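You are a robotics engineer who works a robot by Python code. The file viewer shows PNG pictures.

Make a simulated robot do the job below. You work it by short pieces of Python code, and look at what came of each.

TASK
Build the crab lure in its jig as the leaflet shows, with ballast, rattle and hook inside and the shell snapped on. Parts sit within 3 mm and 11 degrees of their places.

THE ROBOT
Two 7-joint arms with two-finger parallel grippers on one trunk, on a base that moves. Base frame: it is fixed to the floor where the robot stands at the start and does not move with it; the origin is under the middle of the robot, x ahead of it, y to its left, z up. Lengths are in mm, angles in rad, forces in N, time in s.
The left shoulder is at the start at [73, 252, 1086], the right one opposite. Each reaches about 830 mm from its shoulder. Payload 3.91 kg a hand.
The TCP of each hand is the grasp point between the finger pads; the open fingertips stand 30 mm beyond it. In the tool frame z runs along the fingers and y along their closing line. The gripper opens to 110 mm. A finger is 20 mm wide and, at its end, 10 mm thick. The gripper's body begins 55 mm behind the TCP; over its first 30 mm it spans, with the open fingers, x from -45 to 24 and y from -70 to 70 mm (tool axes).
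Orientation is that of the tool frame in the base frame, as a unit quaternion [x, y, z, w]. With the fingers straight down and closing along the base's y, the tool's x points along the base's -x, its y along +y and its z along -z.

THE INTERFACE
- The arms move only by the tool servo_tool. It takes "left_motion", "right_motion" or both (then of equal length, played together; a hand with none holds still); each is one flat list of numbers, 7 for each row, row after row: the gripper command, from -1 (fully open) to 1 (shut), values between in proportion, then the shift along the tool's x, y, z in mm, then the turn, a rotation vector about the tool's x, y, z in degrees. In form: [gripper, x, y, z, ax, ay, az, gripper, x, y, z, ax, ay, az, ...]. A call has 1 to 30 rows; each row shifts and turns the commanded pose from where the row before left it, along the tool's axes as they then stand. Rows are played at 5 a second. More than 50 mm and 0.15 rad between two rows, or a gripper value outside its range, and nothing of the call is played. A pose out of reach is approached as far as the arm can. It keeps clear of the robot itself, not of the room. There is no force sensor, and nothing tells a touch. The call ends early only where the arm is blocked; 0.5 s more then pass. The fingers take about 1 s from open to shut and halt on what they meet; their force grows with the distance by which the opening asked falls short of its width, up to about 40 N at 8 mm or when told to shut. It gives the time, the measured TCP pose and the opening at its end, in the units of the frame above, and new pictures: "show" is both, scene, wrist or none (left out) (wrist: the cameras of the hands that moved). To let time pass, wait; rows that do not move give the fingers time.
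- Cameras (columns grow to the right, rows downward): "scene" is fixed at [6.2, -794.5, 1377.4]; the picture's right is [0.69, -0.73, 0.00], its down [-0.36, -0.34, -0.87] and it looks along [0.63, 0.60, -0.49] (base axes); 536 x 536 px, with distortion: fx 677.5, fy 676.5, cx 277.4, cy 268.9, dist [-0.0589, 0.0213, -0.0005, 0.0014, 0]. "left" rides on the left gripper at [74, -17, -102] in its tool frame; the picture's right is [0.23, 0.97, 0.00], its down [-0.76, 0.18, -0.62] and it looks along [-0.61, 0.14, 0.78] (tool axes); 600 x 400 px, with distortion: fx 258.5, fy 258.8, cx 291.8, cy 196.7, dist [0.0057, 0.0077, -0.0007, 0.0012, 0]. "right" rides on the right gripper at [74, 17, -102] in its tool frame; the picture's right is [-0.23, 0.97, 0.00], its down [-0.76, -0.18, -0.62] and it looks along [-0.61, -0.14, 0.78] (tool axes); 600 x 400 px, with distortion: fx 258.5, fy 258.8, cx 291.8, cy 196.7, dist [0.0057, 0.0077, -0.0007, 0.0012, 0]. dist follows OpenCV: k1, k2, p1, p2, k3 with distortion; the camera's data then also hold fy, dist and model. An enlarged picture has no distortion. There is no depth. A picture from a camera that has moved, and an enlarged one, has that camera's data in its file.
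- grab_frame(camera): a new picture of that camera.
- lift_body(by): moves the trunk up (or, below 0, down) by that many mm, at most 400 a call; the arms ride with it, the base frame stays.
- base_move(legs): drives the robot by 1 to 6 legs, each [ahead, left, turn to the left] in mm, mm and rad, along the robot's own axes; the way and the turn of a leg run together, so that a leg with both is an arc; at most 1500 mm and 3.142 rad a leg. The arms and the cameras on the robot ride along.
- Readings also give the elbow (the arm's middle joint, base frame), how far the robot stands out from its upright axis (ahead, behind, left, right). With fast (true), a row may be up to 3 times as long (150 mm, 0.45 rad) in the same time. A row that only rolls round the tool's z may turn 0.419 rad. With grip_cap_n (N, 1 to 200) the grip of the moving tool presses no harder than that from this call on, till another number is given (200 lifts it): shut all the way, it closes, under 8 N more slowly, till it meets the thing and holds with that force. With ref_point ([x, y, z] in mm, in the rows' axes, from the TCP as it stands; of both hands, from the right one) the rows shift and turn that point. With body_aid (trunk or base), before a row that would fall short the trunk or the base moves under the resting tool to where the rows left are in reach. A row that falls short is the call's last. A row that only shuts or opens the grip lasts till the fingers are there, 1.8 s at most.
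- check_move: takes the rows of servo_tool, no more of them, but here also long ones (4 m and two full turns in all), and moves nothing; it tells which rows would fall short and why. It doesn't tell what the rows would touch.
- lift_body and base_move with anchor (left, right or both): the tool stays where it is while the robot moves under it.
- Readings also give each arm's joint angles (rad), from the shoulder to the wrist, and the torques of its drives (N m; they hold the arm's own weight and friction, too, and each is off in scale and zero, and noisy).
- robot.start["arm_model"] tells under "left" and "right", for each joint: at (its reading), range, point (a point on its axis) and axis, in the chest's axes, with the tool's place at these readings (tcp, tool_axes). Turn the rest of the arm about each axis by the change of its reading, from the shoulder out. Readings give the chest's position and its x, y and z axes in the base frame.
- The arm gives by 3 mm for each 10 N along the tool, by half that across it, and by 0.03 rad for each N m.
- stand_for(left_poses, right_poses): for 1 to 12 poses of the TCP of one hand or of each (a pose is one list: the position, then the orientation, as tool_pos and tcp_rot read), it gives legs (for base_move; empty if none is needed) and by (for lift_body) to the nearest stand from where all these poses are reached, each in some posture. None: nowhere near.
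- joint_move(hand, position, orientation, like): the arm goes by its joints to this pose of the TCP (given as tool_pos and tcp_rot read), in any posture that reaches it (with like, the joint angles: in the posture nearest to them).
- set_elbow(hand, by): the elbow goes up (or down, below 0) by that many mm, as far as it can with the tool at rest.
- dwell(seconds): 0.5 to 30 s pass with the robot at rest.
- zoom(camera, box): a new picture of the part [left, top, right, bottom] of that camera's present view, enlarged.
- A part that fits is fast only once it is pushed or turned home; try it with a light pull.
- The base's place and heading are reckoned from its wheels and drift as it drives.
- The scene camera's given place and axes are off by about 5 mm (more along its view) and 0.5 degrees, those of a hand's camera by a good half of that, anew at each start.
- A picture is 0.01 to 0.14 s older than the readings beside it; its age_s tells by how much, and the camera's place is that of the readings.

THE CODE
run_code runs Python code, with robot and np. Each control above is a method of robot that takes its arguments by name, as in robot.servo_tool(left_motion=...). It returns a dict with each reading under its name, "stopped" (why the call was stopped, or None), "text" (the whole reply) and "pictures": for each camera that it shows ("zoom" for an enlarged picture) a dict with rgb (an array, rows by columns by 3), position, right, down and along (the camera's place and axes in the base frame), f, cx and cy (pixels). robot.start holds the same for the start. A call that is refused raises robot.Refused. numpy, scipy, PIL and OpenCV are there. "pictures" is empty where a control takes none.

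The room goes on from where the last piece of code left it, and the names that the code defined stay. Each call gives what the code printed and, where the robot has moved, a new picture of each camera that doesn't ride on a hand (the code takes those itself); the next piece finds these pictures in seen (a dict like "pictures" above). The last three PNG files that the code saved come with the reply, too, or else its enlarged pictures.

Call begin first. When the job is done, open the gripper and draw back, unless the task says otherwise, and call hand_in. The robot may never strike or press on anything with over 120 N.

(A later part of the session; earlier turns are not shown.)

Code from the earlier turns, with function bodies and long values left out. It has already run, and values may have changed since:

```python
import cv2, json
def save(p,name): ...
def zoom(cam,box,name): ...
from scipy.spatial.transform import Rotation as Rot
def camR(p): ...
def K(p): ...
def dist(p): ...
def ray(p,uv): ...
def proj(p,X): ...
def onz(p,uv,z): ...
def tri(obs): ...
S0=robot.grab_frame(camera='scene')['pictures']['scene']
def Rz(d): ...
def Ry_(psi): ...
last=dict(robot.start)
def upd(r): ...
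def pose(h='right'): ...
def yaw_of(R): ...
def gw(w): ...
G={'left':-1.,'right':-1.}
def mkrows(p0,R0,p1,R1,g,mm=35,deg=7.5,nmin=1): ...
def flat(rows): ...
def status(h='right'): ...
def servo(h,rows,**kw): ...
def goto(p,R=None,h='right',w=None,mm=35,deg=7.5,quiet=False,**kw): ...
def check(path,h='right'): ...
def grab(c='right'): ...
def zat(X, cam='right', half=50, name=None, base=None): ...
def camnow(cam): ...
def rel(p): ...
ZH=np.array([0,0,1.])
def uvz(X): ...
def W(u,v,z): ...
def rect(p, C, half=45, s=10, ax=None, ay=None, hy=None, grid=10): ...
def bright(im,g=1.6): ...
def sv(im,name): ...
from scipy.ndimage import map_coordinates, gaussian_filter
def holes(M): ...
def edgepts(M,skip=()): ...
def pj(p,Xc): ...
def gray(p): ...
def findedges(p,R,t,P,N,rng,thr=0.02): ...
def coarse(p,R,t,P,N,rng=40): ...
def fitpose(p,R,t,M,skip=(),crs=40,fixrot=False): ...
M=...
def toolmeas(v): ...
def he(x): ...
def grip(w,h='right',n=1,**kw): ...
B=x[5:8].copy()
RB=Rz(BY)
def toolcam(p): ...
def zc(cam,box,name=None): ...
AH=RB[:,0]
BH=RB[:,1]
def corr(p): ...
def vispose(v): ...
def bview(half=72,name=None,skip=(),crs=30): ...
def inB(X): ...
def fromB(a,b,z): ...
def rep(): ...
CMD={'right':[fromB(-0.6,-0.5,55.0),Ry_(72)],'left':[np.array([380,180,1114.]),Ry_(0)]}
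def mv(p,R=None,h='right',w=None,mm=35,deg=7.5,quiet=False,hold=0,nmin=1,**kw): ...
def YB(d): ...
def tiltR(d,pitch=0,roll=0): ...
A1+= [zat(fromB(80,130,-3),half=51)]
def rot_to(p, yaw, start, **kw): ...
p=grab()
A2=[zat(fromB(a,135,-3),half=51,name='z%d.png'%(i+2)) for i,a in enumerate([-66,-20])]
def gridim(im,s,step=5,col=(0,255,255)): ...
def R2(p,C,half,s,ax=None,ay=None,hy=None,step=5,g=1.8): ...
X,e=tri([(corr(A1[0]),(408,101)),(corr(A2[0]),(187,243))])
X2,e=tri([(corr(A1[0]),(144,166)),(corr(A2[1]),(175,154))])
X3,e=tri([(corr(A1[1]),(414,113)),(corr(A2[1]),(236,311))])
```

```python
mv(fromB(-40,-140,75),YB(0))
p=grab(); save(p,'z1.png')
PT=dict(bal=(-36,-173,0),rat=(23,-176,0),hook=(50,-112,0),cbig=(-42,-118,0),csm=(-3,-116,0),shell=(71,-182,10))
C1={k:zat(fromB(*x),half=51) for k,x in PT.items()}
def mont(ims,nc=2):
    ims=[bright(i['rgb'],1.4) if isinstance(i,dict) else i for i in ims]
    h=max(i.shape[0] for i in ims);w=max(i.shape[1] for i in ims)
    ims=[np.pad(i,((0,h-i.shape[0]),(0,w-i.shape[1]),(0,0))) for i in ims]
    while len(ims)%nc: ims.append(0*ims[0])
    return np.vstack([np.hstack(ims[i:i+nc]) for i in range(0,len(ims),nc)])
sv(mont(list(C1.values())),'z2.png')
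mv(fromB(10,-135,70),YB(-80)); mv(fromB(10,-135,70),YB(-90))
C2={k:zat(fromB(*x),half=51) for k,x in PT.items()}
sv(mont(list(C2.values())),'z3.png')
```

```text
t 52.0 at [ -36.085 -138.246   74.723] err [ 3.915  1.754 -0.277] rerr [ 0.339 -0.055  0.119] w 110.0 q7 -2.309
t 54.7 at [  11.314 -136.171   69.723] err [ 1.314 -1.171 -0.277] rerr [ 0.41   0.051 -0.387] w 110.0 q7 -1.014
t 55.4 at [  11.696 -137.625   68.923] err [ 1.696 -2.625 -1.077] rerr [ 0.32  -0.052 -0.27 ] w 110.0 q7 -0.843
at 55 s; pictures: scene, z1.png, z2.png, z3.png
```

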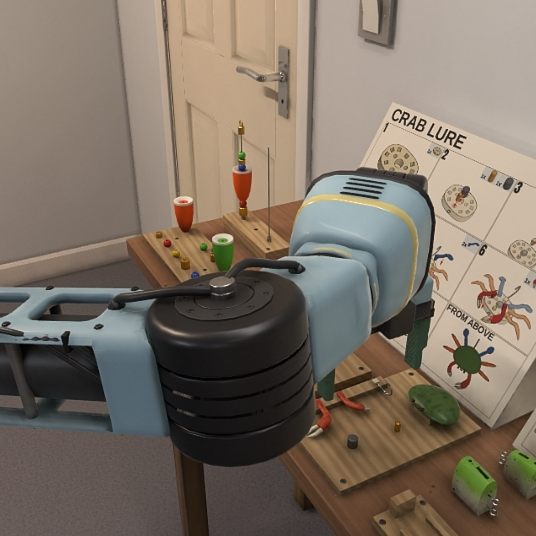

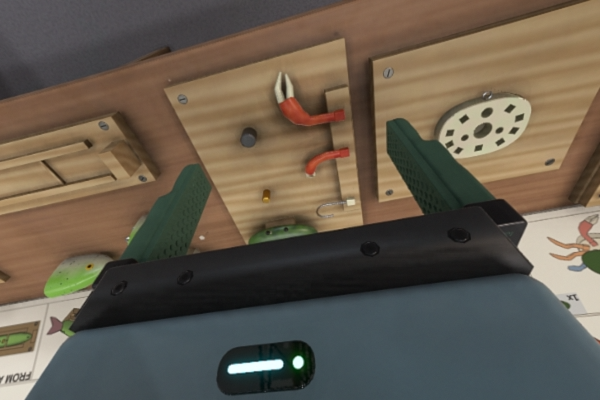

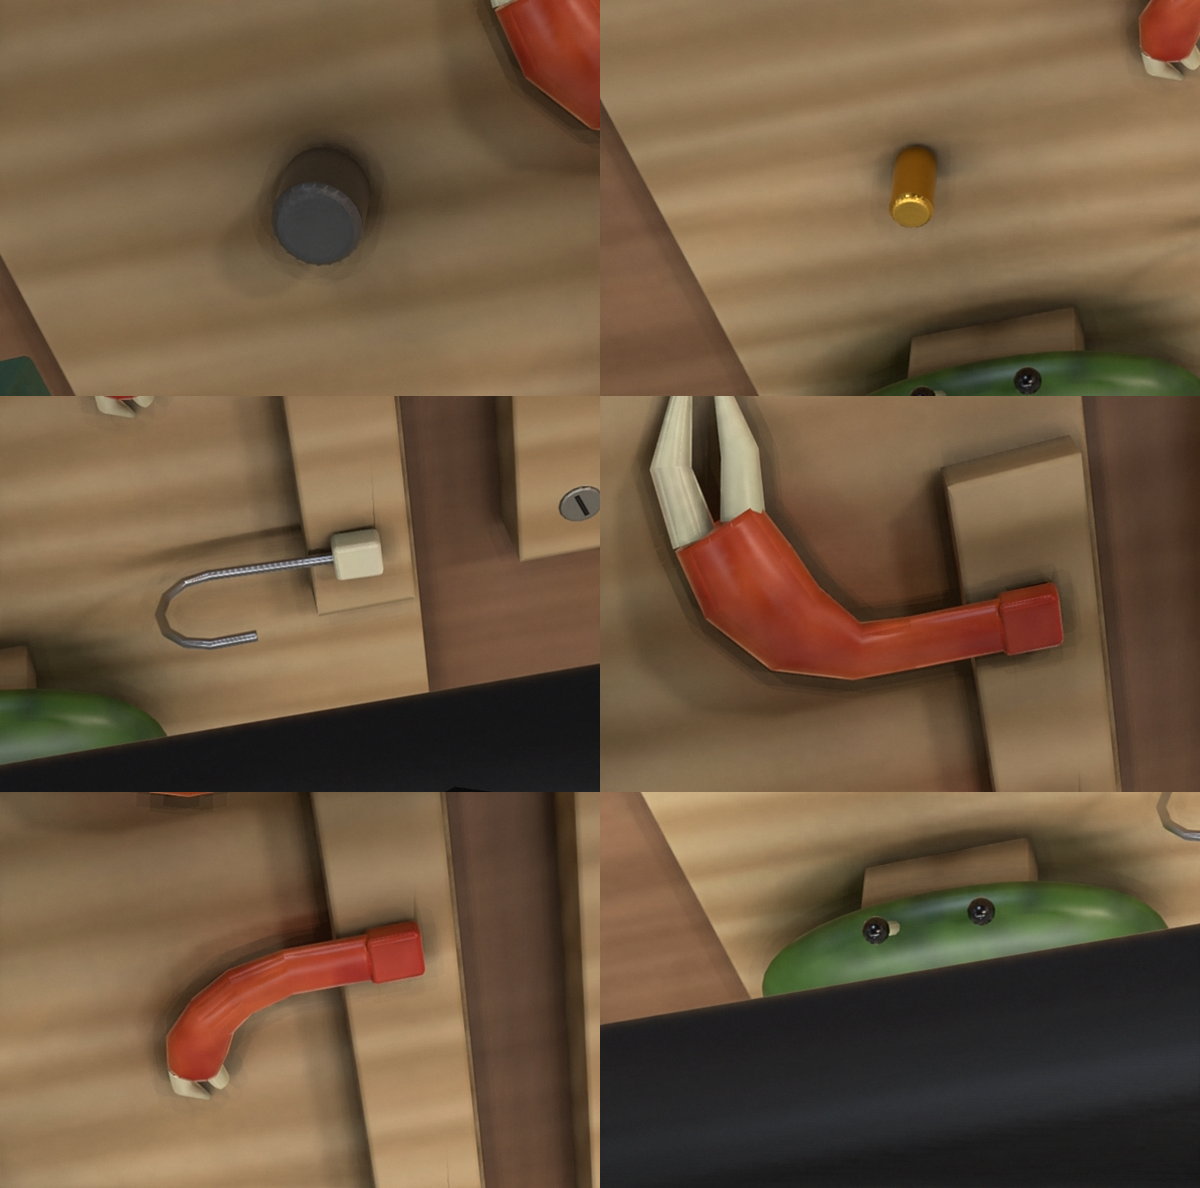

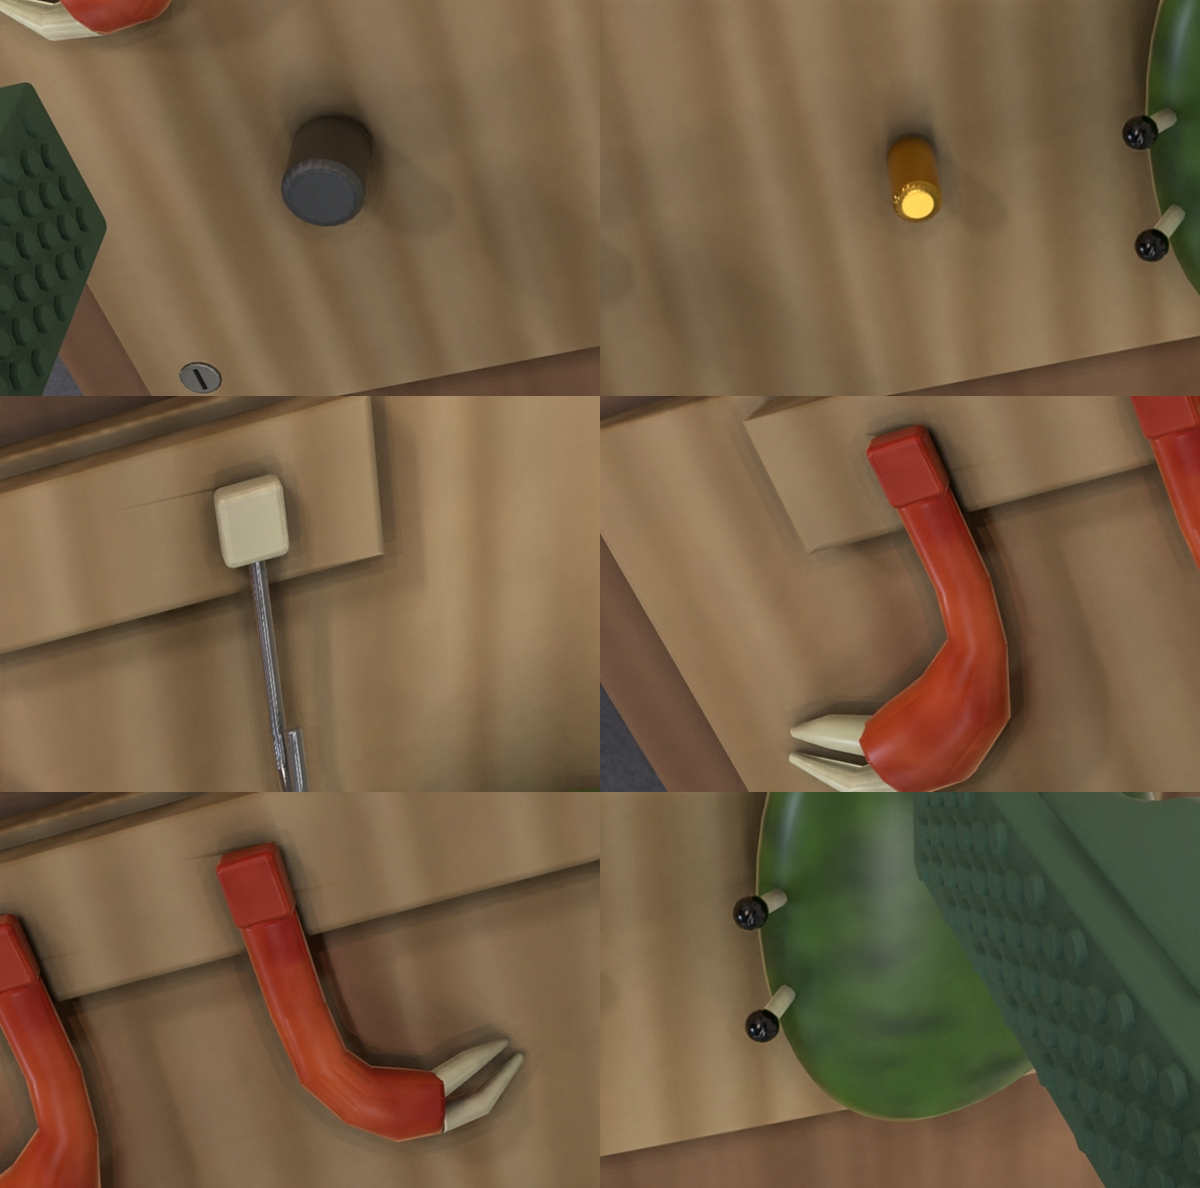

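```python
P={}
for k,a,b in [('bal',(317,224),(323,193)),('rat',(311,212),(318,204)),('hook',(359,162),(252,129)),('cbig',(434,227),(305,76)),('csm',(400,162),(255,101))]:
    X,e=tri([(corr(C1[k]),a),(corr(C2[k]),b)]); P[k]=X; print(k,inB(X),np.round(e,2))
for a,b in [((276,138),(162,234)),((381,119),(150,121))]:
    X,e=tri([(corr(C1['shell']),a),(corr(C2['shell']),b)]); print('eye',inB(X),np.round(e,2))
sv(mont([R2(C1['bal'],P['bal'],12,20),R2(C2['bal'],P['bal'],12,20),R2(C1['rat'],P['rat'],12,20),R2(C2['rat'],P['rat'],12,20)]),'z1.png')
sv(mont([R2(C1['cbig'],P['cbig']-20*BH-10*AH,30,10,g=1.3),R2(C2['cbig'],P['cbig']-20*BH-10*AH,30,10,g=1.3),R2(C1['csm'],P['csm']-20*BH+10*AH,30,10,g=1.3),R2(C2['csm'],P['csm']-20*BH+10*AH,30,10,g=1.3)]),'z2.png')
sv(mont([R2(C1['hook'],P['hook']-15*BH,25,12,-BH,-ZH,g=1.3),R2(C2['hook'],P['hook']-15*BH,25,12,g=1.3),R2(C1['bal'],P['bal'],25,12,-BH,-ZH),R2(C1['rat'],P['rat'],25,12,-BH,-ZH)]),'z3.png')
```

```text
bal [ -34.644 -172.964   -0.317] [0.01 0.01]
rat [  24.727 -177.081    0.448] [0.01 0.01]
hook [  46.745 -102.242   -0.847] [0.05 0.05]
cbig [ -36.71  -102.245   -0.008] [0.09 0.09]
csm [  -5.589 -102.189   -0.313] [0.4 0.4]
eye [  53.832 -183.43    12.002] [0. 0.]
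eye [  53.819 -165.84    11.99 ] [0.06 0.06]
at 55 s; pictures: z1.png, z2.png, z3.png
```

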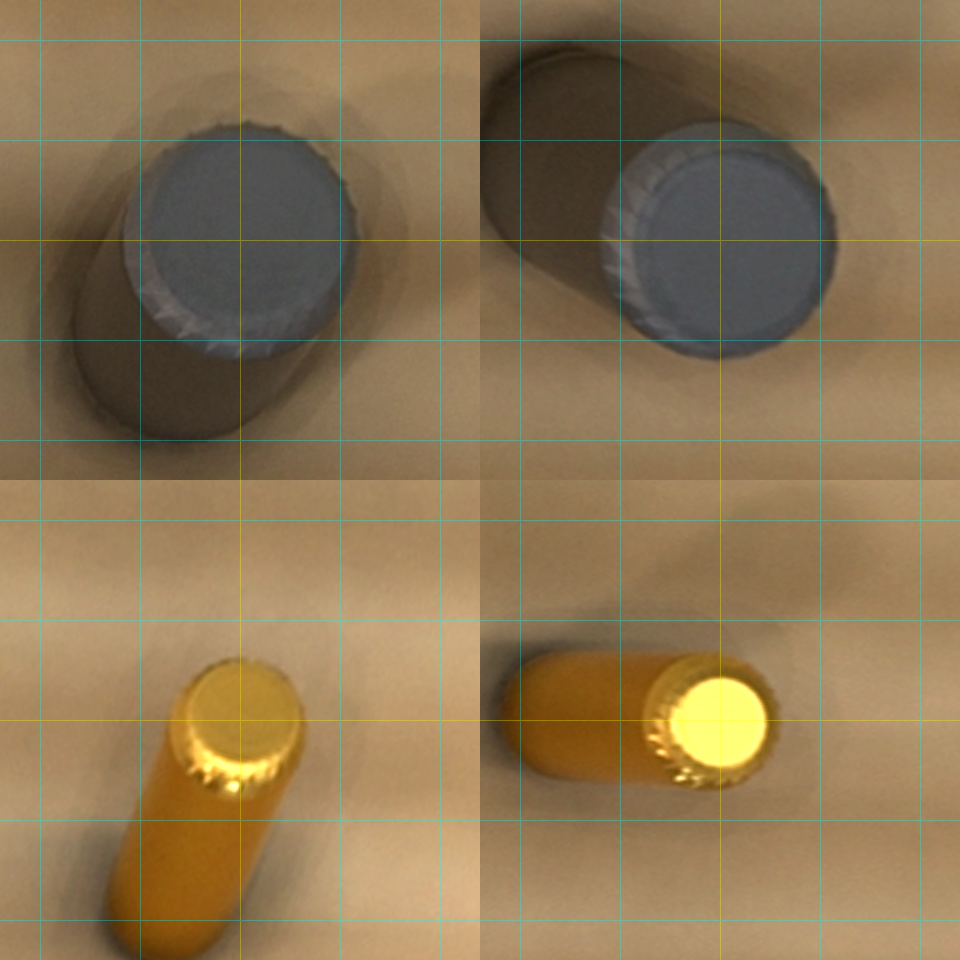

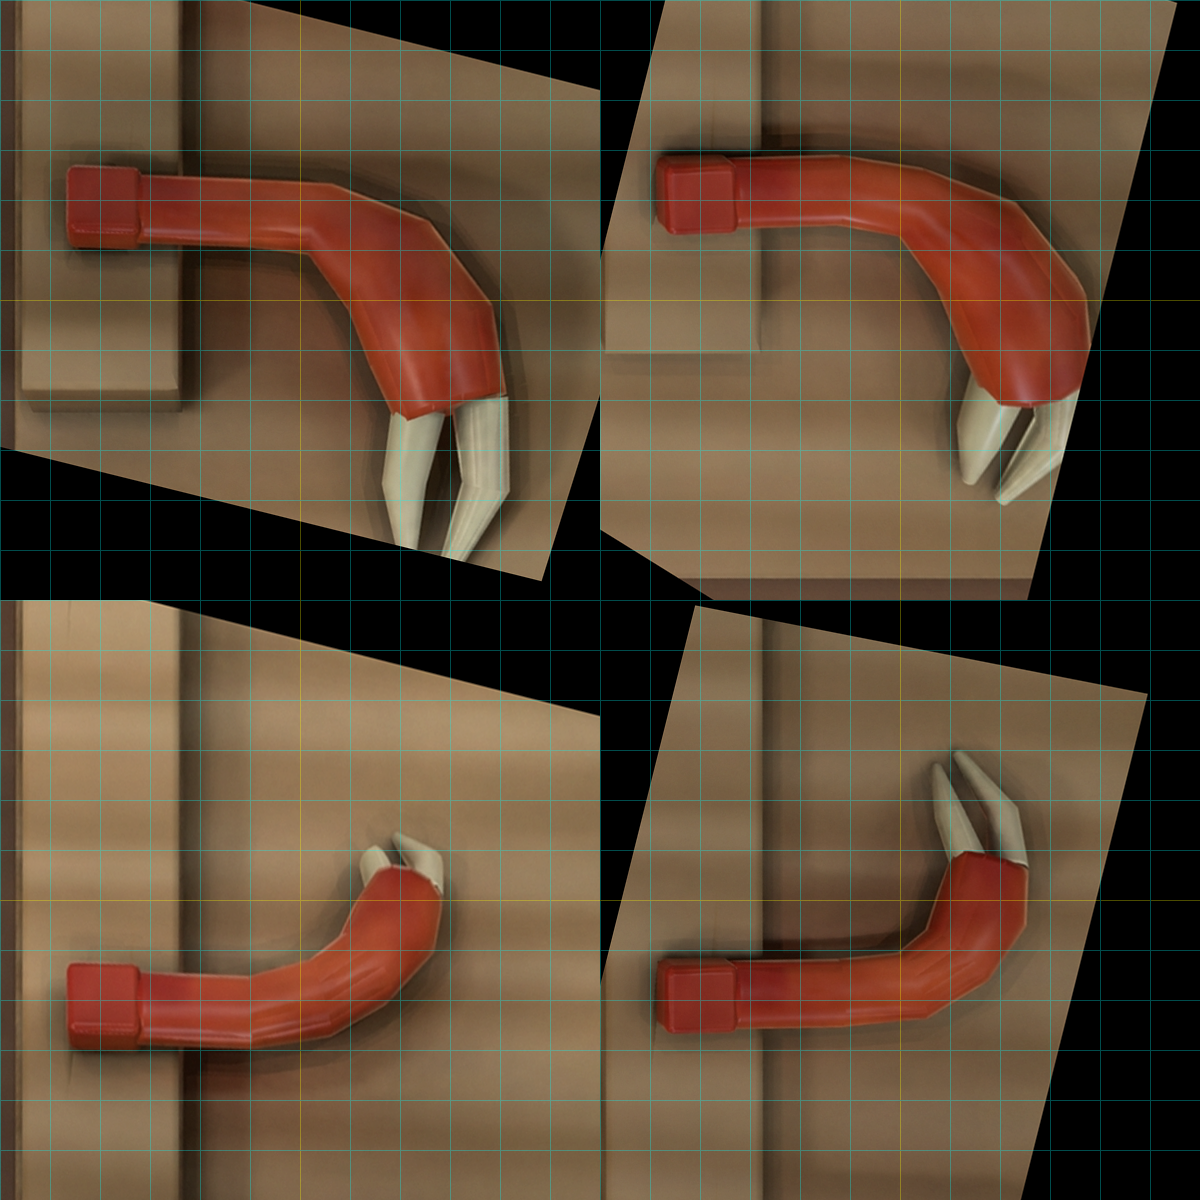

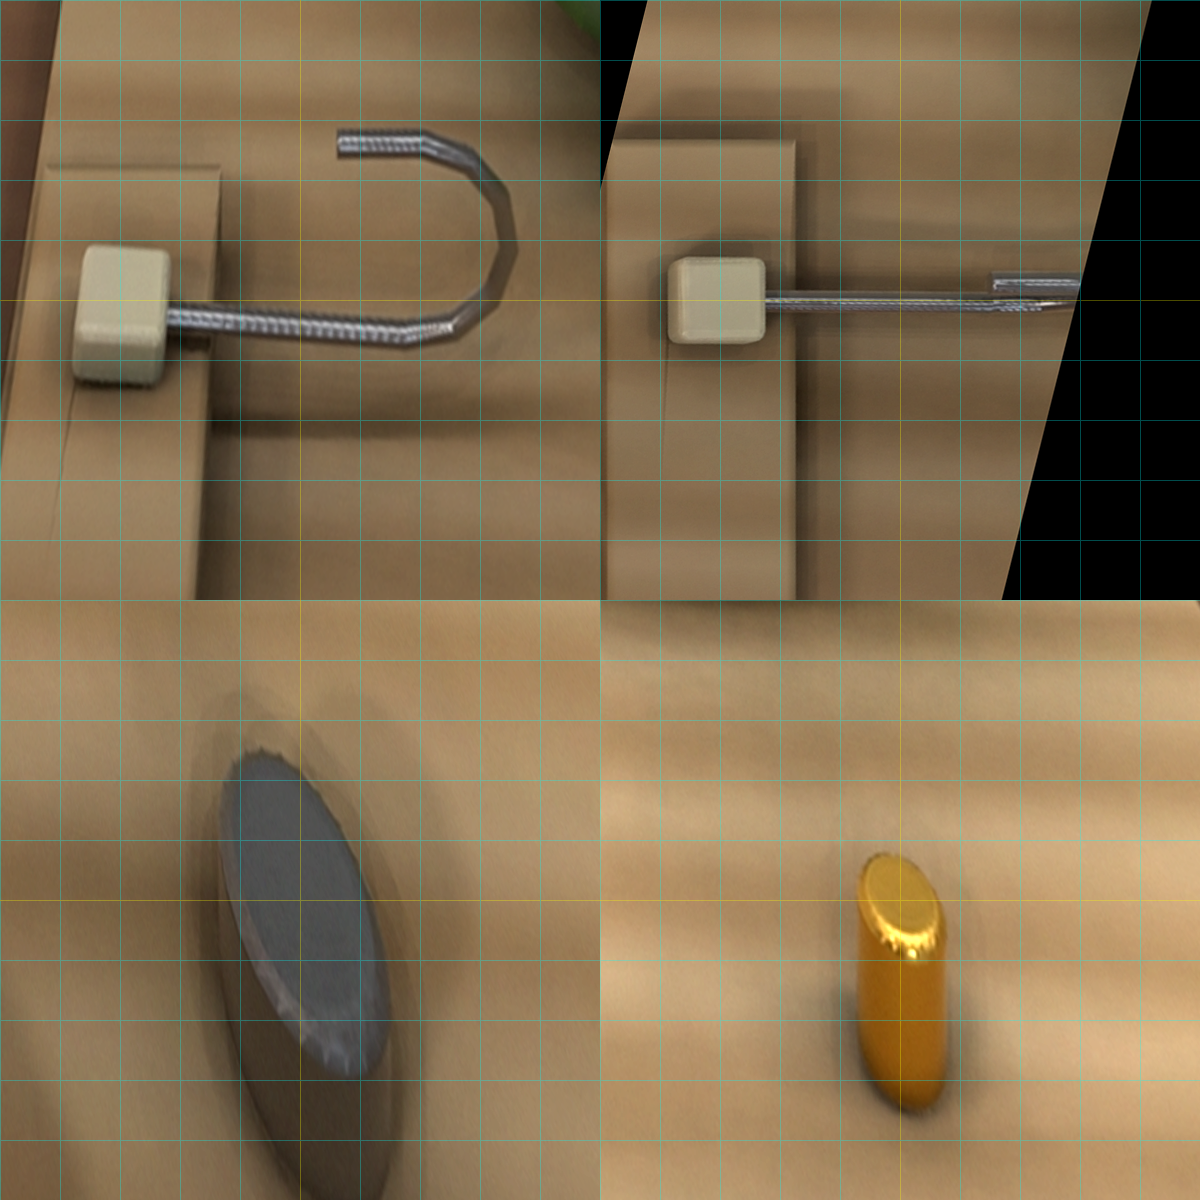

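```python
def meas():
    p=grab(); t,Q=toolmeas(p); return t,Q
def nudge(dw,drot=None,h='right',hold=0,**kw):
    R=CMD[h][1]; d=R.T@np.array(dw,float); rv=np.zeros(3) if drot is None else R.T@np.array(drot,float)
    return servo(h,[[G[h],*d,*rv]]+[[G[h],0,0,0,0,0,0]]*hold,**kw)
def settle(tol=0.8,n=4,rtol=0.25,verbose=True):
    p,R=CMD['right']
    for i in range(n+1):
        t,Q=meas(); e=p-t; er=Rot.from_matrix(R@Q.T).as_rotvec(degrees=True)
        if verbose: print('  settle',RB.T@e,er)
        if (np.linalg.norm(e)<tol and np.linalg.norm(er)<rtol) or i==n: break
        nudge(e*.8,er*.9 if np.linalg.norm(er)>rtol*.6 else None,hold=1)
    return t,Q
mv(fromB(0,-135,190),YB(-90),hold=1); settle()
p=grab(); save(p,'z1.png')
LF=[zat(fromB(250,-170,170),half=90,name='z2.png'),zat(fromB(200,-170,80),half=90,name='z3.png')]
```

```text
t 56.7 at [   1.104 -138.118  188.323] err [ 1.104 -3.118 -1.677] rerr [ 0.32  -0.052 -0.177] w 110.0 q7 -0.846
  settle [-0.568  2.927  1.379] [-0.409 -0.078  0.19 ]
  settle [ 0.121 -1.704 -0.28 ] [ 0.313 -0.084 -0.382]
  settle [-0.704  0.797 -0.249] [0.024 0.254 0.082]
  settle [-1.641  0.616 -0.624] [-0.408  0.058  0.047]
  settle [ 0.824 -1.436  0.631] [ 0.305 -0.067  0.087]
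at 59 s; pictures: scene, z1.png, z2.png, z3.png
```

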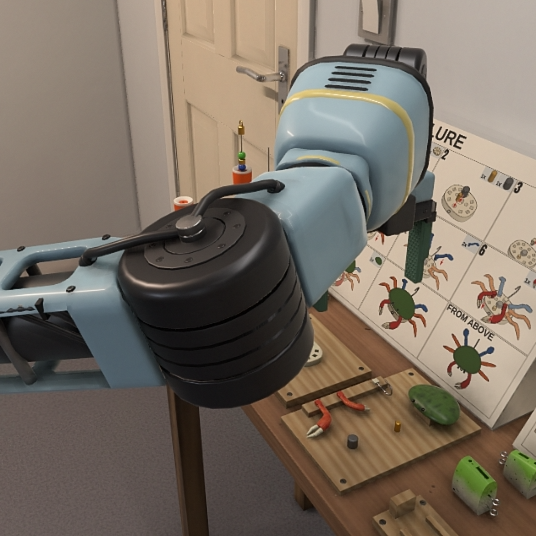

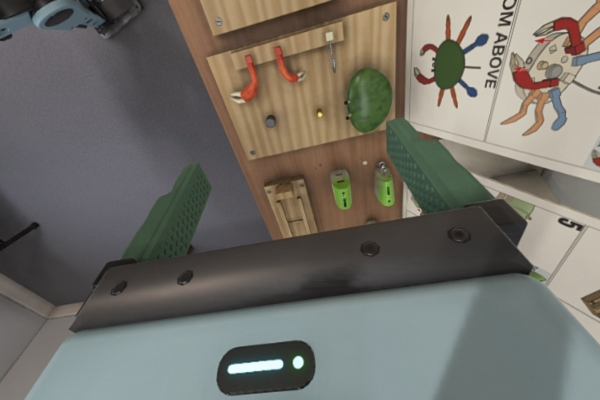

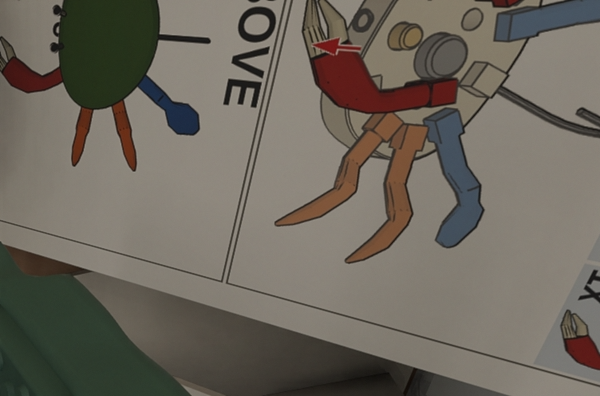

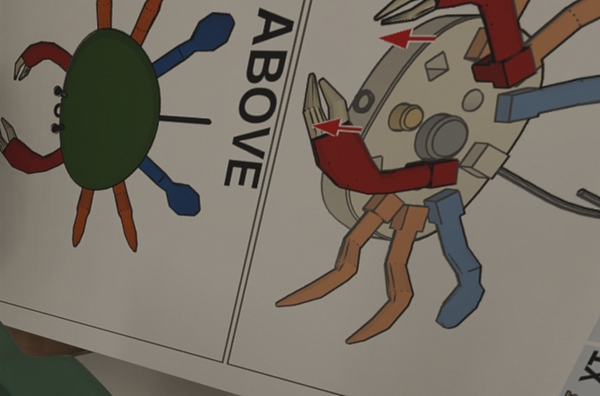

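```python
mv(fromB(0,0,80),YB(0),w=40,hold=1)
def rep(s=''):
    v=bview(); t,Q=vispose(v); p,R=CMD['right']
    print(s,'err',RB.T@(t-p),'rerr',RB.T@Rot.from_matrix(Q@R.T).as_rotvec(degrees=True),'q',last['right_joint angles'],last['chest position'])
    return t,Q
def row(dw,h='right'): return [G[h],*(CMD[h][1].T@np.array(dw,float)),0,0,0]
mv(fromB(0,0,55),hold=1); rep()
for i in range(3):
    upd(robot.dwell(seconds=1)); rep('dwell')
for i in range(4):
    servo('right',[row((0,0,15)),row((0,0,0))]+[row((0,0,-5))]*3+[row((0,0,0))]); rep('cycle')
for d in [(.5,0,0),(.5,0,0),(.5,0,0),(0,.5,0),(0,.5,0),(0,.5,0)]:
    CMD['right'][0]=CMD['right'][0]+RB@np.array(d)
    servo('right',[row(RB@np.array(d)+(0,0,15)),row((0,0,0))]+[row((0,0,-5))]*3+[row((0,0,0))]); rep(str(d))
```

```text
t 61.6 at [-0.022 -0.118 77.923] err [-0.022 -0.118 -2.077] rerr [-0.434  0.187 -0.22 ] w 39.8 q7 -2.126
t 62.4 at [-0.43  -2.048 52.423] err [-0.43  -2.048 -2.577] rerr [-0.303  0.282 -0.352] w 39.8 q7 -2.122
 err [-0.529 -2.109 -1.885] rerr [-0.444  0.049 -0.333] q [-0.791, 2.272, 1.236, 1.595, -1.422, 1.422, -2.122] [56.9, -0.5, 1090.2]
dwell err [-0.261 -2.079 -1.61 ] rerr [-0.427  0.016 -0.357] q [-0.791, 2.272, 1.236, 1.597, -1.422, 1.422, -2.122] [57.2, -0.6, 1090.1]
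dwell err [-0.296 -2.08  -1.697] rerr [-0.409  0.006 -0.35 ] q [-0.791, 2.272, 1.236, 1.597, -1.422, 1.422, -2.122] [57.2, -0.6, 1090.1]
dwell err [-0.277 -2.069 -1.662] rerr [-0.398  0.022 -0.348] q [-0.791, 2.272, 1.236, 1.597, -1.422, 1.422, -2.122] [57.2, -0.6, 1090.1]
cycle err [ 0.289 -1.149 -1.681] rerr [-0.429  0.044 -0.329] q [-0.784, 2.278, 1.225, 1.592, -1.417, 1.417, -2.124] [57.3, -0.6, 1090.1]
cycle err [-0.144  0.536 -1.007] rerr [-0.403  0.018 -0.309] q [-0.775, 2.283, 1.213, 1.593, -1.41, 1.412, -2.121] [57.2, -0.6, 1090.1]
cycle err [-0.56   0.749 -0.842] rerr [-0.426  0.053 -0.331] q [-0.766, 2.285, 1.201, 1.595, -1.405, 1.407, -2.121] [57.2, -0.7, 1090.1]
cycle err [-0.086  0.199 -1.665] rerr [-0.377  0.07  -0.325] q [-0.759, 2.286, 1.189, 1.593, -1.4, 1.4, -2.124] [57.3, -0.6, 1090.1]
(0.5, 0, 0) err [-1.6   -0.28  -2.096] rerr [-0.461  0.038 -0.369] q [-0.75, 2.285, 1.176, 1.599, -1.395, 1.393, -2.122] [57.2, -0.6, 1090.1]
(0.5, 0, 0) err [-0.69   0.441 -1.502] rerr [-0.371  0.046 -0.338] q [-0.744, 2.292, 1.164, 1.592, -1.388, 1.388, -2.126] [57.2, -0.6, 1090.1]
(0.5, 0, 0) err [-0.674  0.272 -2.477] rerr [-0.398  0.033 -0.353] q [-0.738, 2.293, 1.154, 1.59, -1.382, 1.381, -2.129] [57.2, -0.6, 1090.1]
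(0, 0.5, 0) err [-0.461 -1.006 -2.339] rerr [-0.429  0.064 -0.353] q [-0.73, 2.295, 1.141, 1.588, -1.377, 1.375, -2.133] [57.3, -0.6, 1090.1]
(0, 0.5, 0) err [-1.341 -0.011 -2.685] rerr [-0.41  -0.011 -0.34 ] q [-0.723, 2.3, 1.131, 1.592, -1.372, 1.368, -2.129] [57.2, -0.6, 1090.1]
(0, 0.5, 0) err [ 0.48  -0.495 -0.841] rerr [-0.416  0.055 -0.36 ] q [-0.716, 2.306, 1.121, 1.583, -1.363, 1.367, -2.135] [57.2, -0.7, 1090.1]
at 79 s; pictures: scene, 203_zoom.png, 205_zoom.png, 207_zoom.png
```

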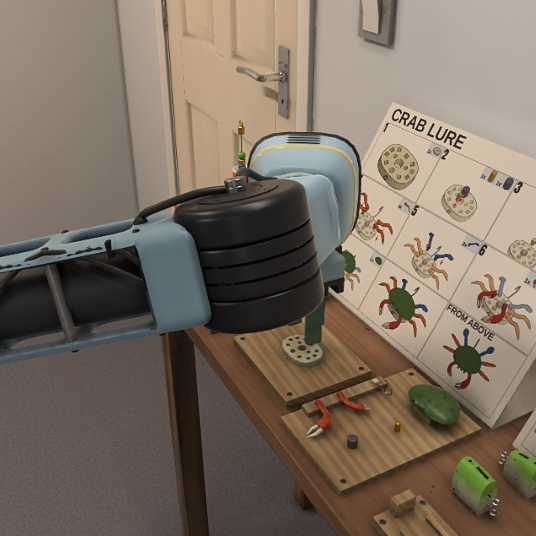

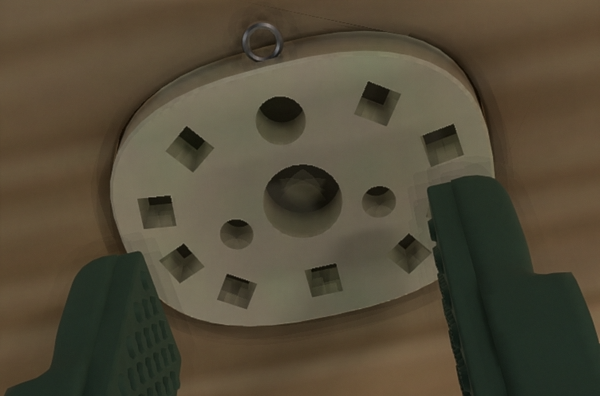

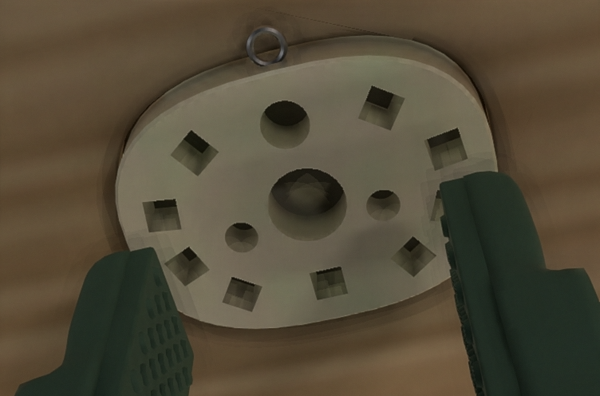

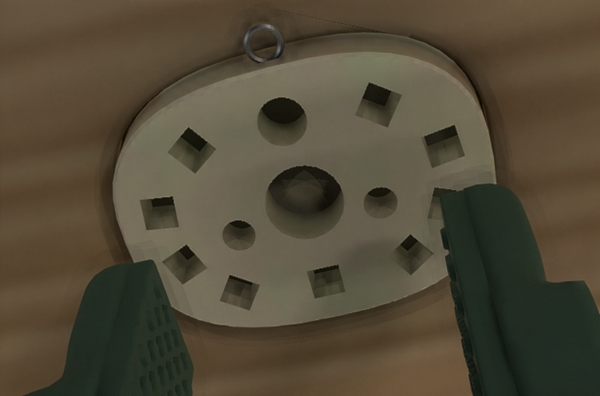

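```python
nudge((0,0,1.5),RB@np.array([.2,0,.2]))
def fix(thr=1.0):
    t,Q=meas(); e=CMD['right'][0]-t
    if np.linalg.norm(e)>thr: nudge(e*.8); t,Q=meas()
    print('  fix',RB.T@e,'->',RB.T@(CMD['right'][0]-t)); return t,Q
def tv(p,x,y,z,half=12,s=20,hy=None,step=5,g=1.8,plane='xy'):
    # view rectified in the tool frame; picture: right=+y, up=+x
    q=toolcam(p); C=np.array([x,y,z],float)
    ax,ay={'xy':((0,1,0),(-1,0,0)),'yz':((0,1,0),(0,0,-1))}[plane]
    return gridim(bright(rect(q,C,half,s,np.array(ax,float),np.array(ay,float),hy),g),s,step)
def ztool(x,y,z,half=51):
    t,Q=pose(); return zat(t+Q@np.array([x,y,z],float),half=half)
mv(fromB(0,0,70),quiet=True)
tb=P['bal']+3*AH; tb[2]=B[2]
mv(tb+[0,0,70],w=24,hold=1); mv(tb+[0,0,38],hold=1); t,Q=fix()
p=ztool(3,0,38); h=t[2]-P['bal'][2]; print(h)
sv(mont([p,tv(p,0,0,h,20,10)]),'z1.png')
```

```text
t 82.1 at [ -32.738 -171.191   69.223] err [-1.094  1.773 -0.777] rerr [ 0.095 -0.132  0.345] w 23.6 q7 -2.409
t 82.9 at [ -31.915 -171.759   38.523] err [-0.271  1.205  0.523] rerr [0.132 0.095 0.232] w 23.6 q7 -2.407
  fix [-0.279 -1.976 -0.499] -> [ 0.55  -0.334  0.228]
38.089001059971565
at 83 s; pictures: scene, z1.png
```

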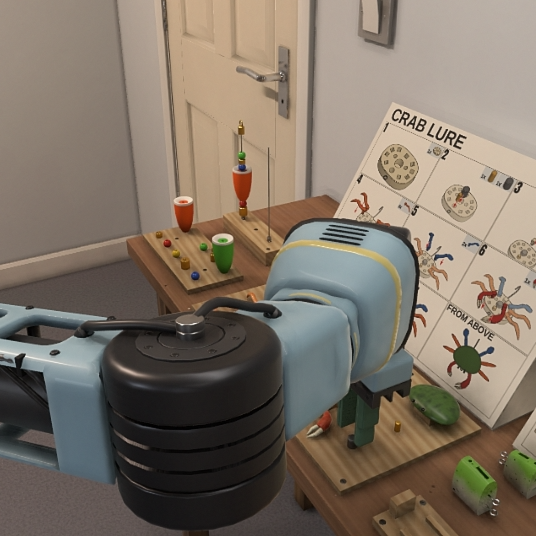

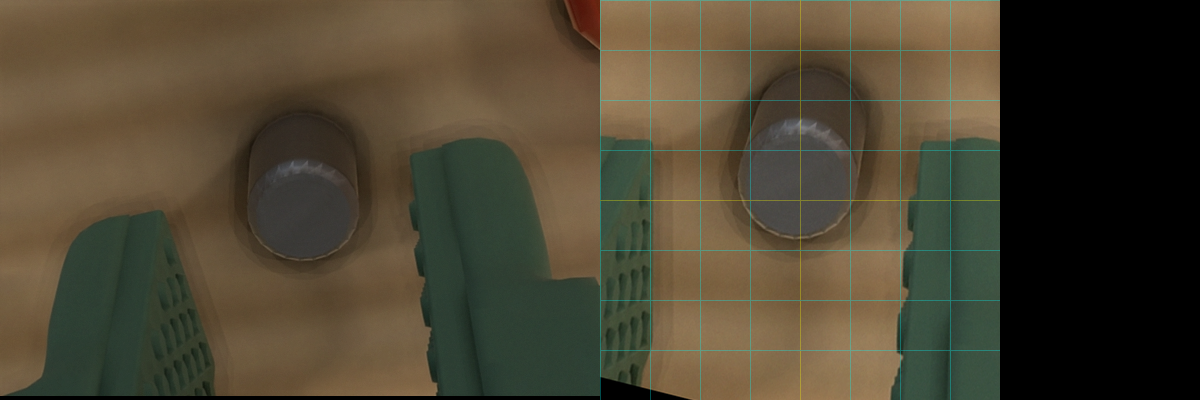

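```python
mv(tb+[0,0,23],mm=5,hold=1)
t,Q=meas(); hb=t[2]-P['bal'][2]; print(inB(t))
p0=ztool(3,0,30)
grip(0,grip_cap_n=20,n=2)
p1=ztool(3,0,30)
mv(tb+[0,0,35],mm=6,quiet=True); mv(tb+[0,0,60],hold=1)
p2=ztool(3,0,30)
sv(mont([p0,p1,p2,tv(p2,0,0,hb,12,16)]),'z1.png')
```

```text
t 84.4 at [ -32.955 -174.006   21.923] err [-1.311 -1.042 -1.077] rerr [0.132 0.095 0.232] w 23.6 q7 -2.409
[ -32.57  -174.034   21.631]
width 10.6
t 87.3 at [ -33.461 -173.754   58.823] err [-1.817 -0.79  -1.177] rerr [0.132 0.095 0.232] w 10.6 q7 -2.41
at 87 s; pictures: scene, z1.png
```

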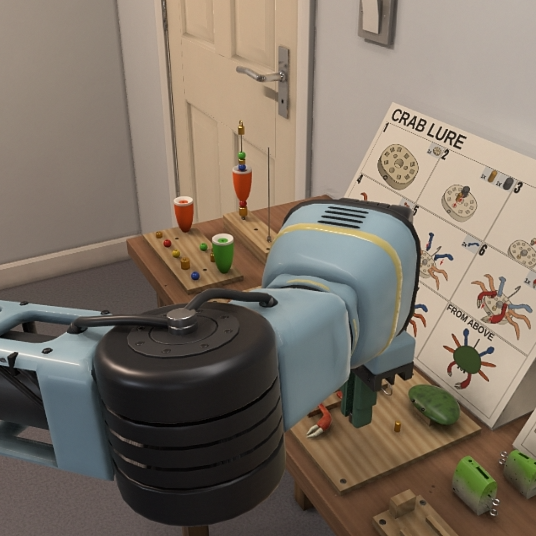

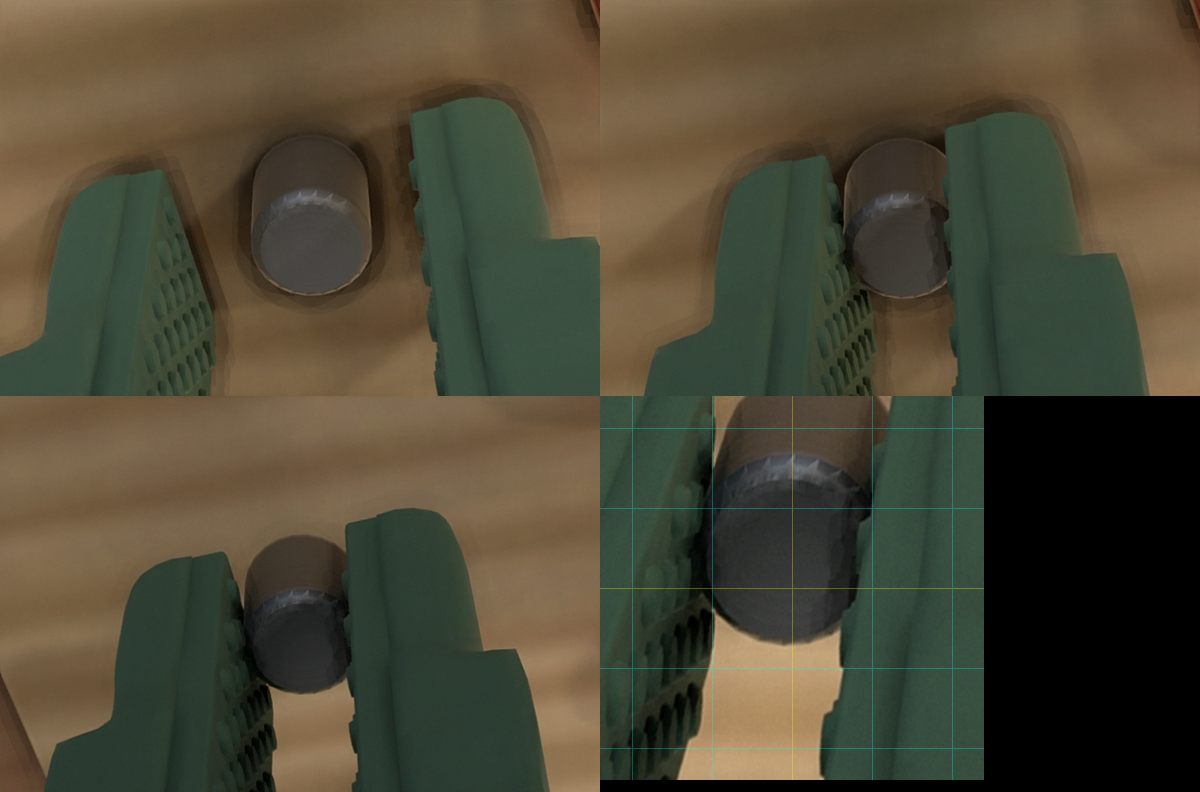

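```python
_fe=findedges
def findedges(p,R,t,P_,N,rng,thr=0.02):
    e,n,ok=_fe(p,R,t,P_,N,rng,thr)
    if 'sm' not in p: p['sm']=gaussian_filter(p['rgb'].astype(float),(1,1,0))
    def col(x): return np.stack([map_coordinates(p['sm'][...,c],[x[:,1],x[:,0]],order=1,mode='nearest') for c in range(3)],1)+1
    o=col(e+3*n); i=col(e-3*n)
    rg=o[:,0]/o[:,1]; bg=o[:,2]/o[:,1]
    good=(rg>0.93)&(rg<1.2)&(bg>0.65)&(bg<0.98)
    irg=i[:,0]/i[:,1]; good&=(irg>0.85)&(irg<1.3)
    return e,n,ok&good
def overlay(v,extra=None,skip=()):
    im=bright(v['rgb'],1.5).copy(); P_,N,nm=edgepts(M,skip); uv=pj(v,P_@v['R'].T+v['t']); ok=v['e'][2]
    for (x,y),o in zip(uv,ok): cv2.circle(im,(int(round(x)),int(round(y))),1,(0,255,255) if o else (255,0,0),-1)
    return im
SK=[]
def where(pt,target,half=66,show=None,quiet=False):
    # pt: point in tool frame; target: belly frame
    v=bview(half=half,skip=SK); t,Q=vispose(v); x=inB(t+Q@np.array(pt,float)); e=x-np.array(target,float)
    if not quiet: print('  off',e,'rerr',RB.T@Rot.from_matrix(Q@CMD['right'][1].T).as_rotvec(degrees=True),'n',v['e'][2].sum(),'fit %.2f'%v['err'],'rd-vis',inB(meas()[0])-inB(t))
    if show: sv(mont([v,overlay(v,skip=SK)]),show)
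    return e,v
def align(pt,target,tol=0.3,n=12,ztol=0.9,gain=0.7):
    for i in range(n):
        e,v=where(pt,target,quiet=True); print('  al',e,v['e'][2].sum())
        if np.hypot(*e[:2])<tol and abs(e[2])<ztol: break
        if i<n-1: nudge(-RB@e*gain)
    return e,v
pt=np.array([2.45,0,34.7]); SK=['bal']
mv(fromB(2.45,0,60),hold=1); mv(fromB(2.45,0,44),mm=8,hold=1)
e,v=where(pt,(0,0,44-34.7),show='z1.png')
```

```text
t 89.1 at [ 1.34  -1.349 59.723] err [-1.11  -1.349 -0.277] rerr [0.018 0.113 0.119] w 10.6 q7 -2.162
t 90.0 at [ 1.723 -3.752 42.723] err [-0.727 -3.752 -1.277] rerr [0.    0.    0.119] w 10.6 q7 -2.162
  off [-0.192 -2.008 -0.373] rerr [-0.017 -0.026  0.195] n 193 fit 0.20 rd-vis [-0.408 -0.581 -0.432]
at 90 s; pictures: scene, z1.png
```

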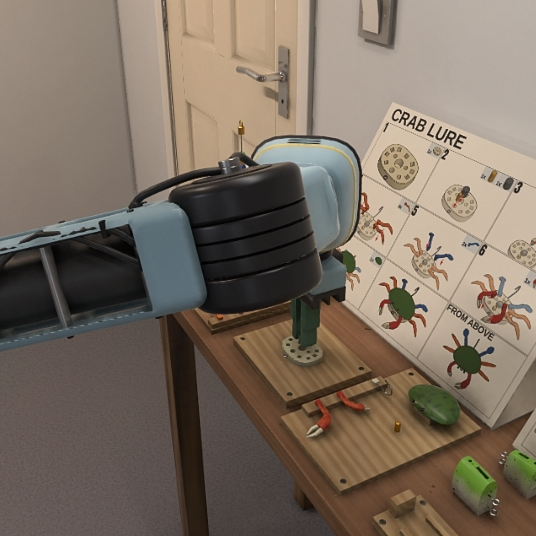

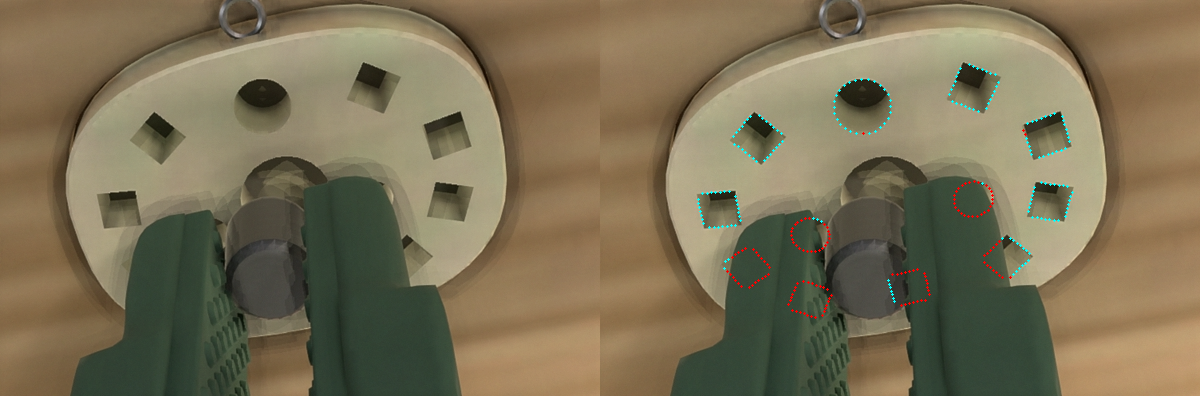

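```python
nudge(-RB@e*0.8); mv(fromB(2.45,0,37),mm=4)
e,v=align(pt,(0,0,37-34.7),tol=.4)
sv(mont([v,overlay(v,skip=SK)]),'z1.png')
zat(B,'scene',45,'z2.png')
```

```text
t 91.3 at [ 2.317  0.139 37.223] err [-0.133  0.139  0.223] rerr [0.    0.    0.119] w 10.6 q7 -2.157
  al [-0.239  0.41  -0.092] 180
  al [-0.306  0.383 -0.15 ] 179
  al [ 0.573 -0.122  0.714] 176
  al [-0.868 -0.286 -0.828] 180
  al [-0.182 -0.146 -0.712] 180
at 93 s; pictures: scene, z1.png, z2.png
```

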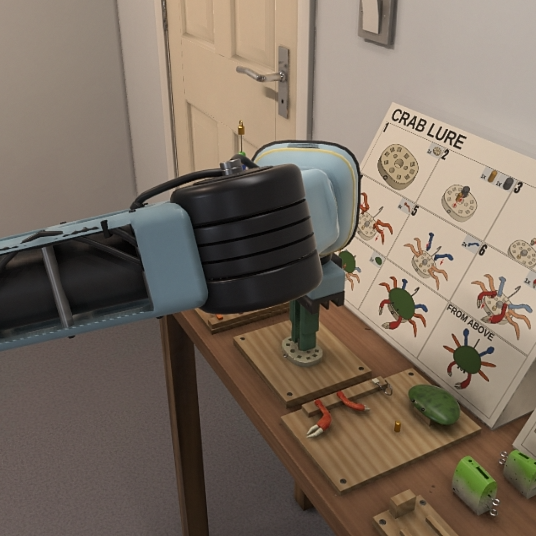

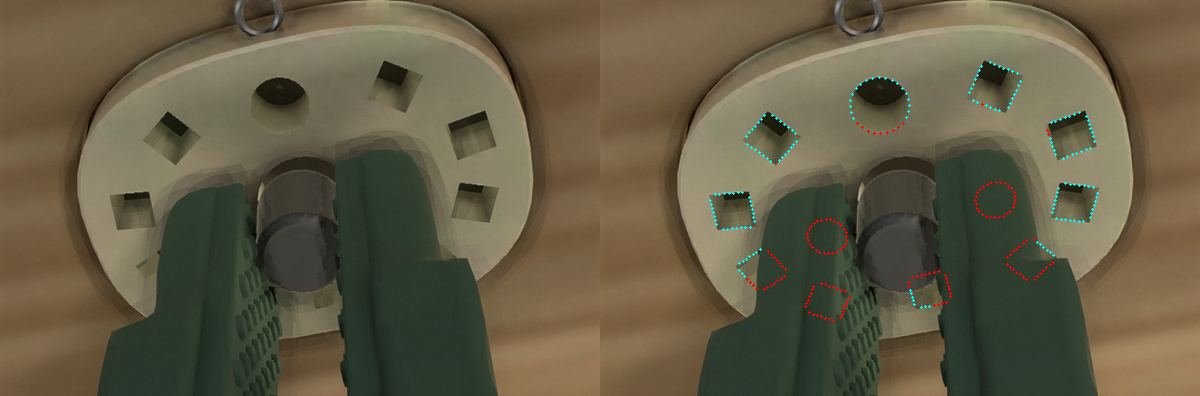

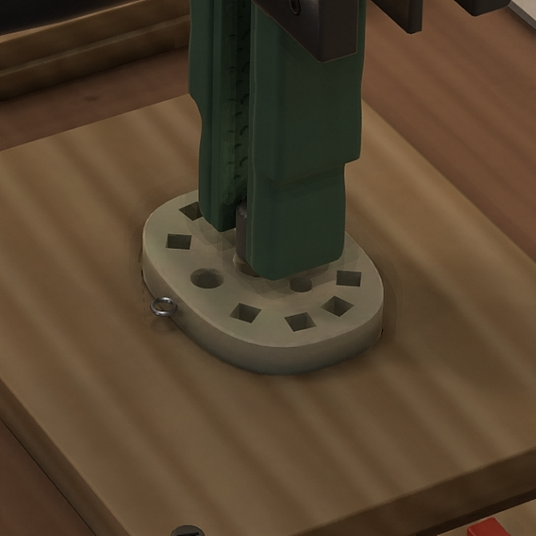

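```python
ims=[]
for z in (34,31.3):
    mv(fromB(2.45,0,z),mm=1.5,quiet=True); e,v=where(pt,(0,0,z-34.7)); ims.append(v)
ims.append(tv(ztool(3,0,30),0,0,hb,12,16)); ims.append(zat(B,'scene',45))
sv(mont(ims),'z1.png')
```

```text
off [-0.188 -0.032  0.704] rerr [ 0.038 -0.022  0.217] n 171 fit 0.20 rd-vis [-0.805 -0.61   0.325]
  off [-0.366 -0.187  0.598] rerr [-0.03  -0.     0.179] n 168 fit 0.03 rd-vis [-0.396 -1.107  0.16 ]
at 94 s; pictures: scene, z1.png
```

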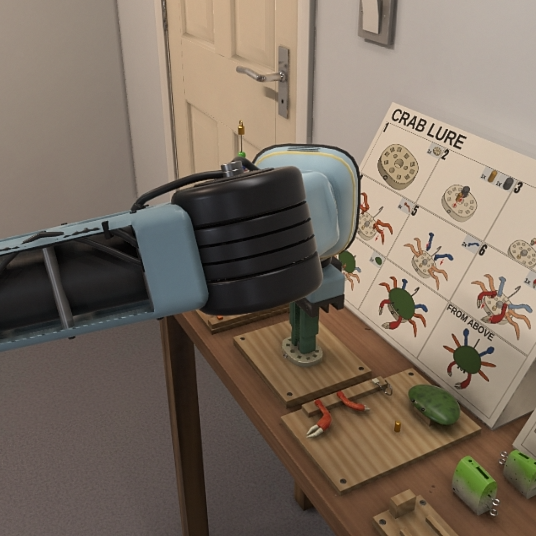

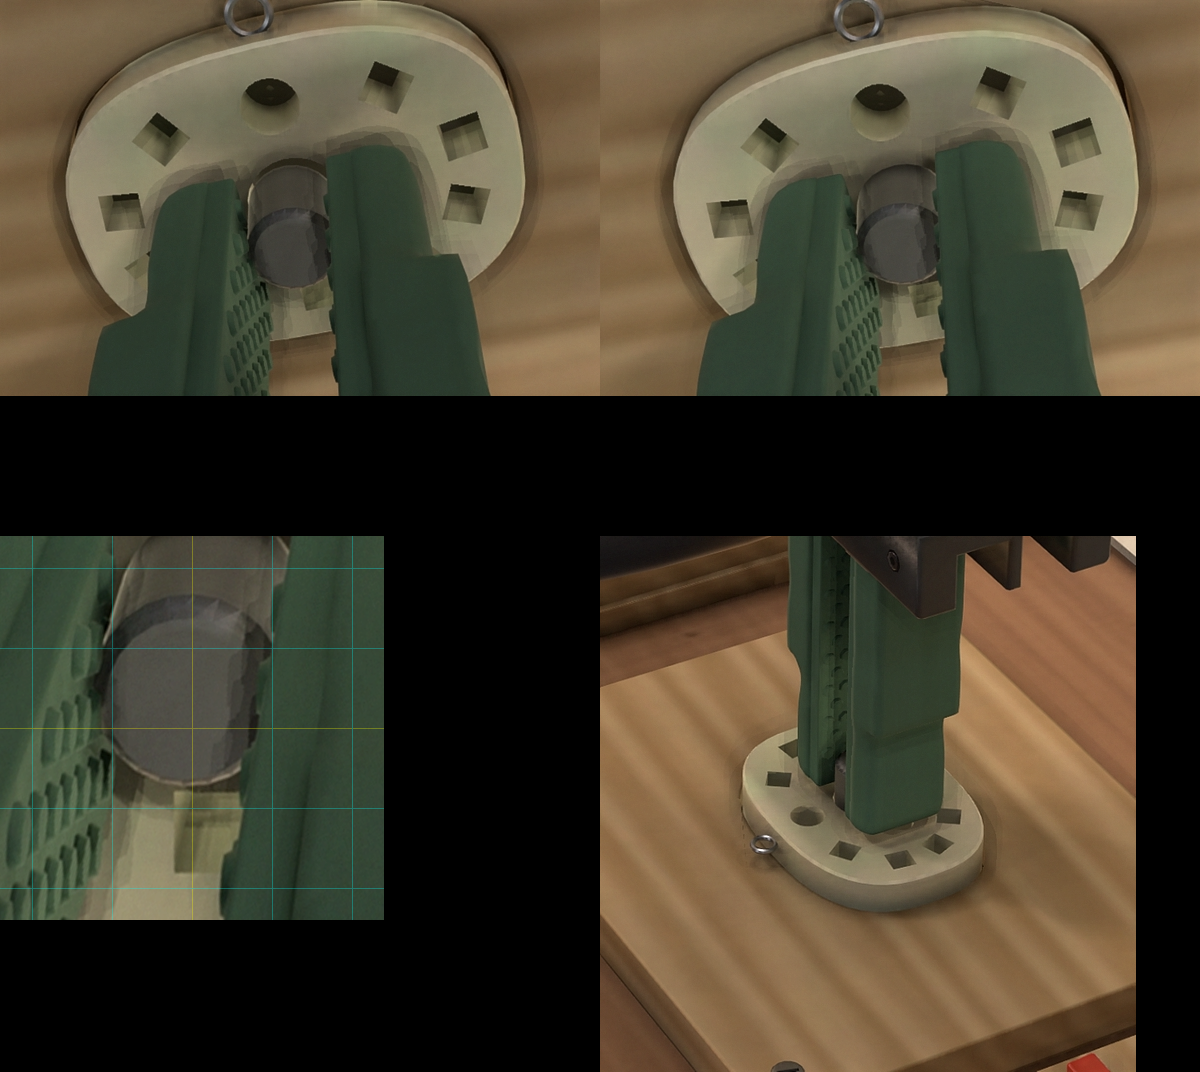

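```python
mv(fromB(2.45,0,30.5),quiet=True); e,v=where(pt,(0,0,30.5-34.7))
grip(22,n=2); v1=bview(66,skip=SK)
mv(fromB(2.45,0,55),mm=8,hold=1); v2=bview(66,skip=SK)
sv(mont([v1,v2,zat(B,'scene',45)]),'z1.png')
def vcam(v):
    q=dict(v); Rwc=RB@v['R'].T; q['position']=B-Rwc@v['t']; q['right'],q['down'],q['along']=Rwc.T; return q
def RV(v,a,b,z,half=12,s=16,hy=None,g=1.6,ang=0): 
    c,s_=np.cos(np.radians(ang)),np.sin(np.radians(ang))
    return gridim(bright(rect(vcam(v),fromB(a,b,z),half,s,-(c*BH-s_*AH),-(c*AH+s_*BH),hy),g),s,5)
sv(mont([RV(v2,0,0,z) for z in (2,4,6)],3),'z2.png')
```

```text
off [ 0.32   0.273 -0.115] rerr [0.032 0.032 1.033] n 165 fit 0.04 rd-vis [-0.679 -0.776  0.036]
width 21.9
t 96.9 at [ 3.775 -1.376 55.223] err [ 1.325 -1.376  0.223] rerr [0.    0.    0.119] w 21.9 q7 -2.169
at 97 s; pictures: scene, z1.png, z2.png
```

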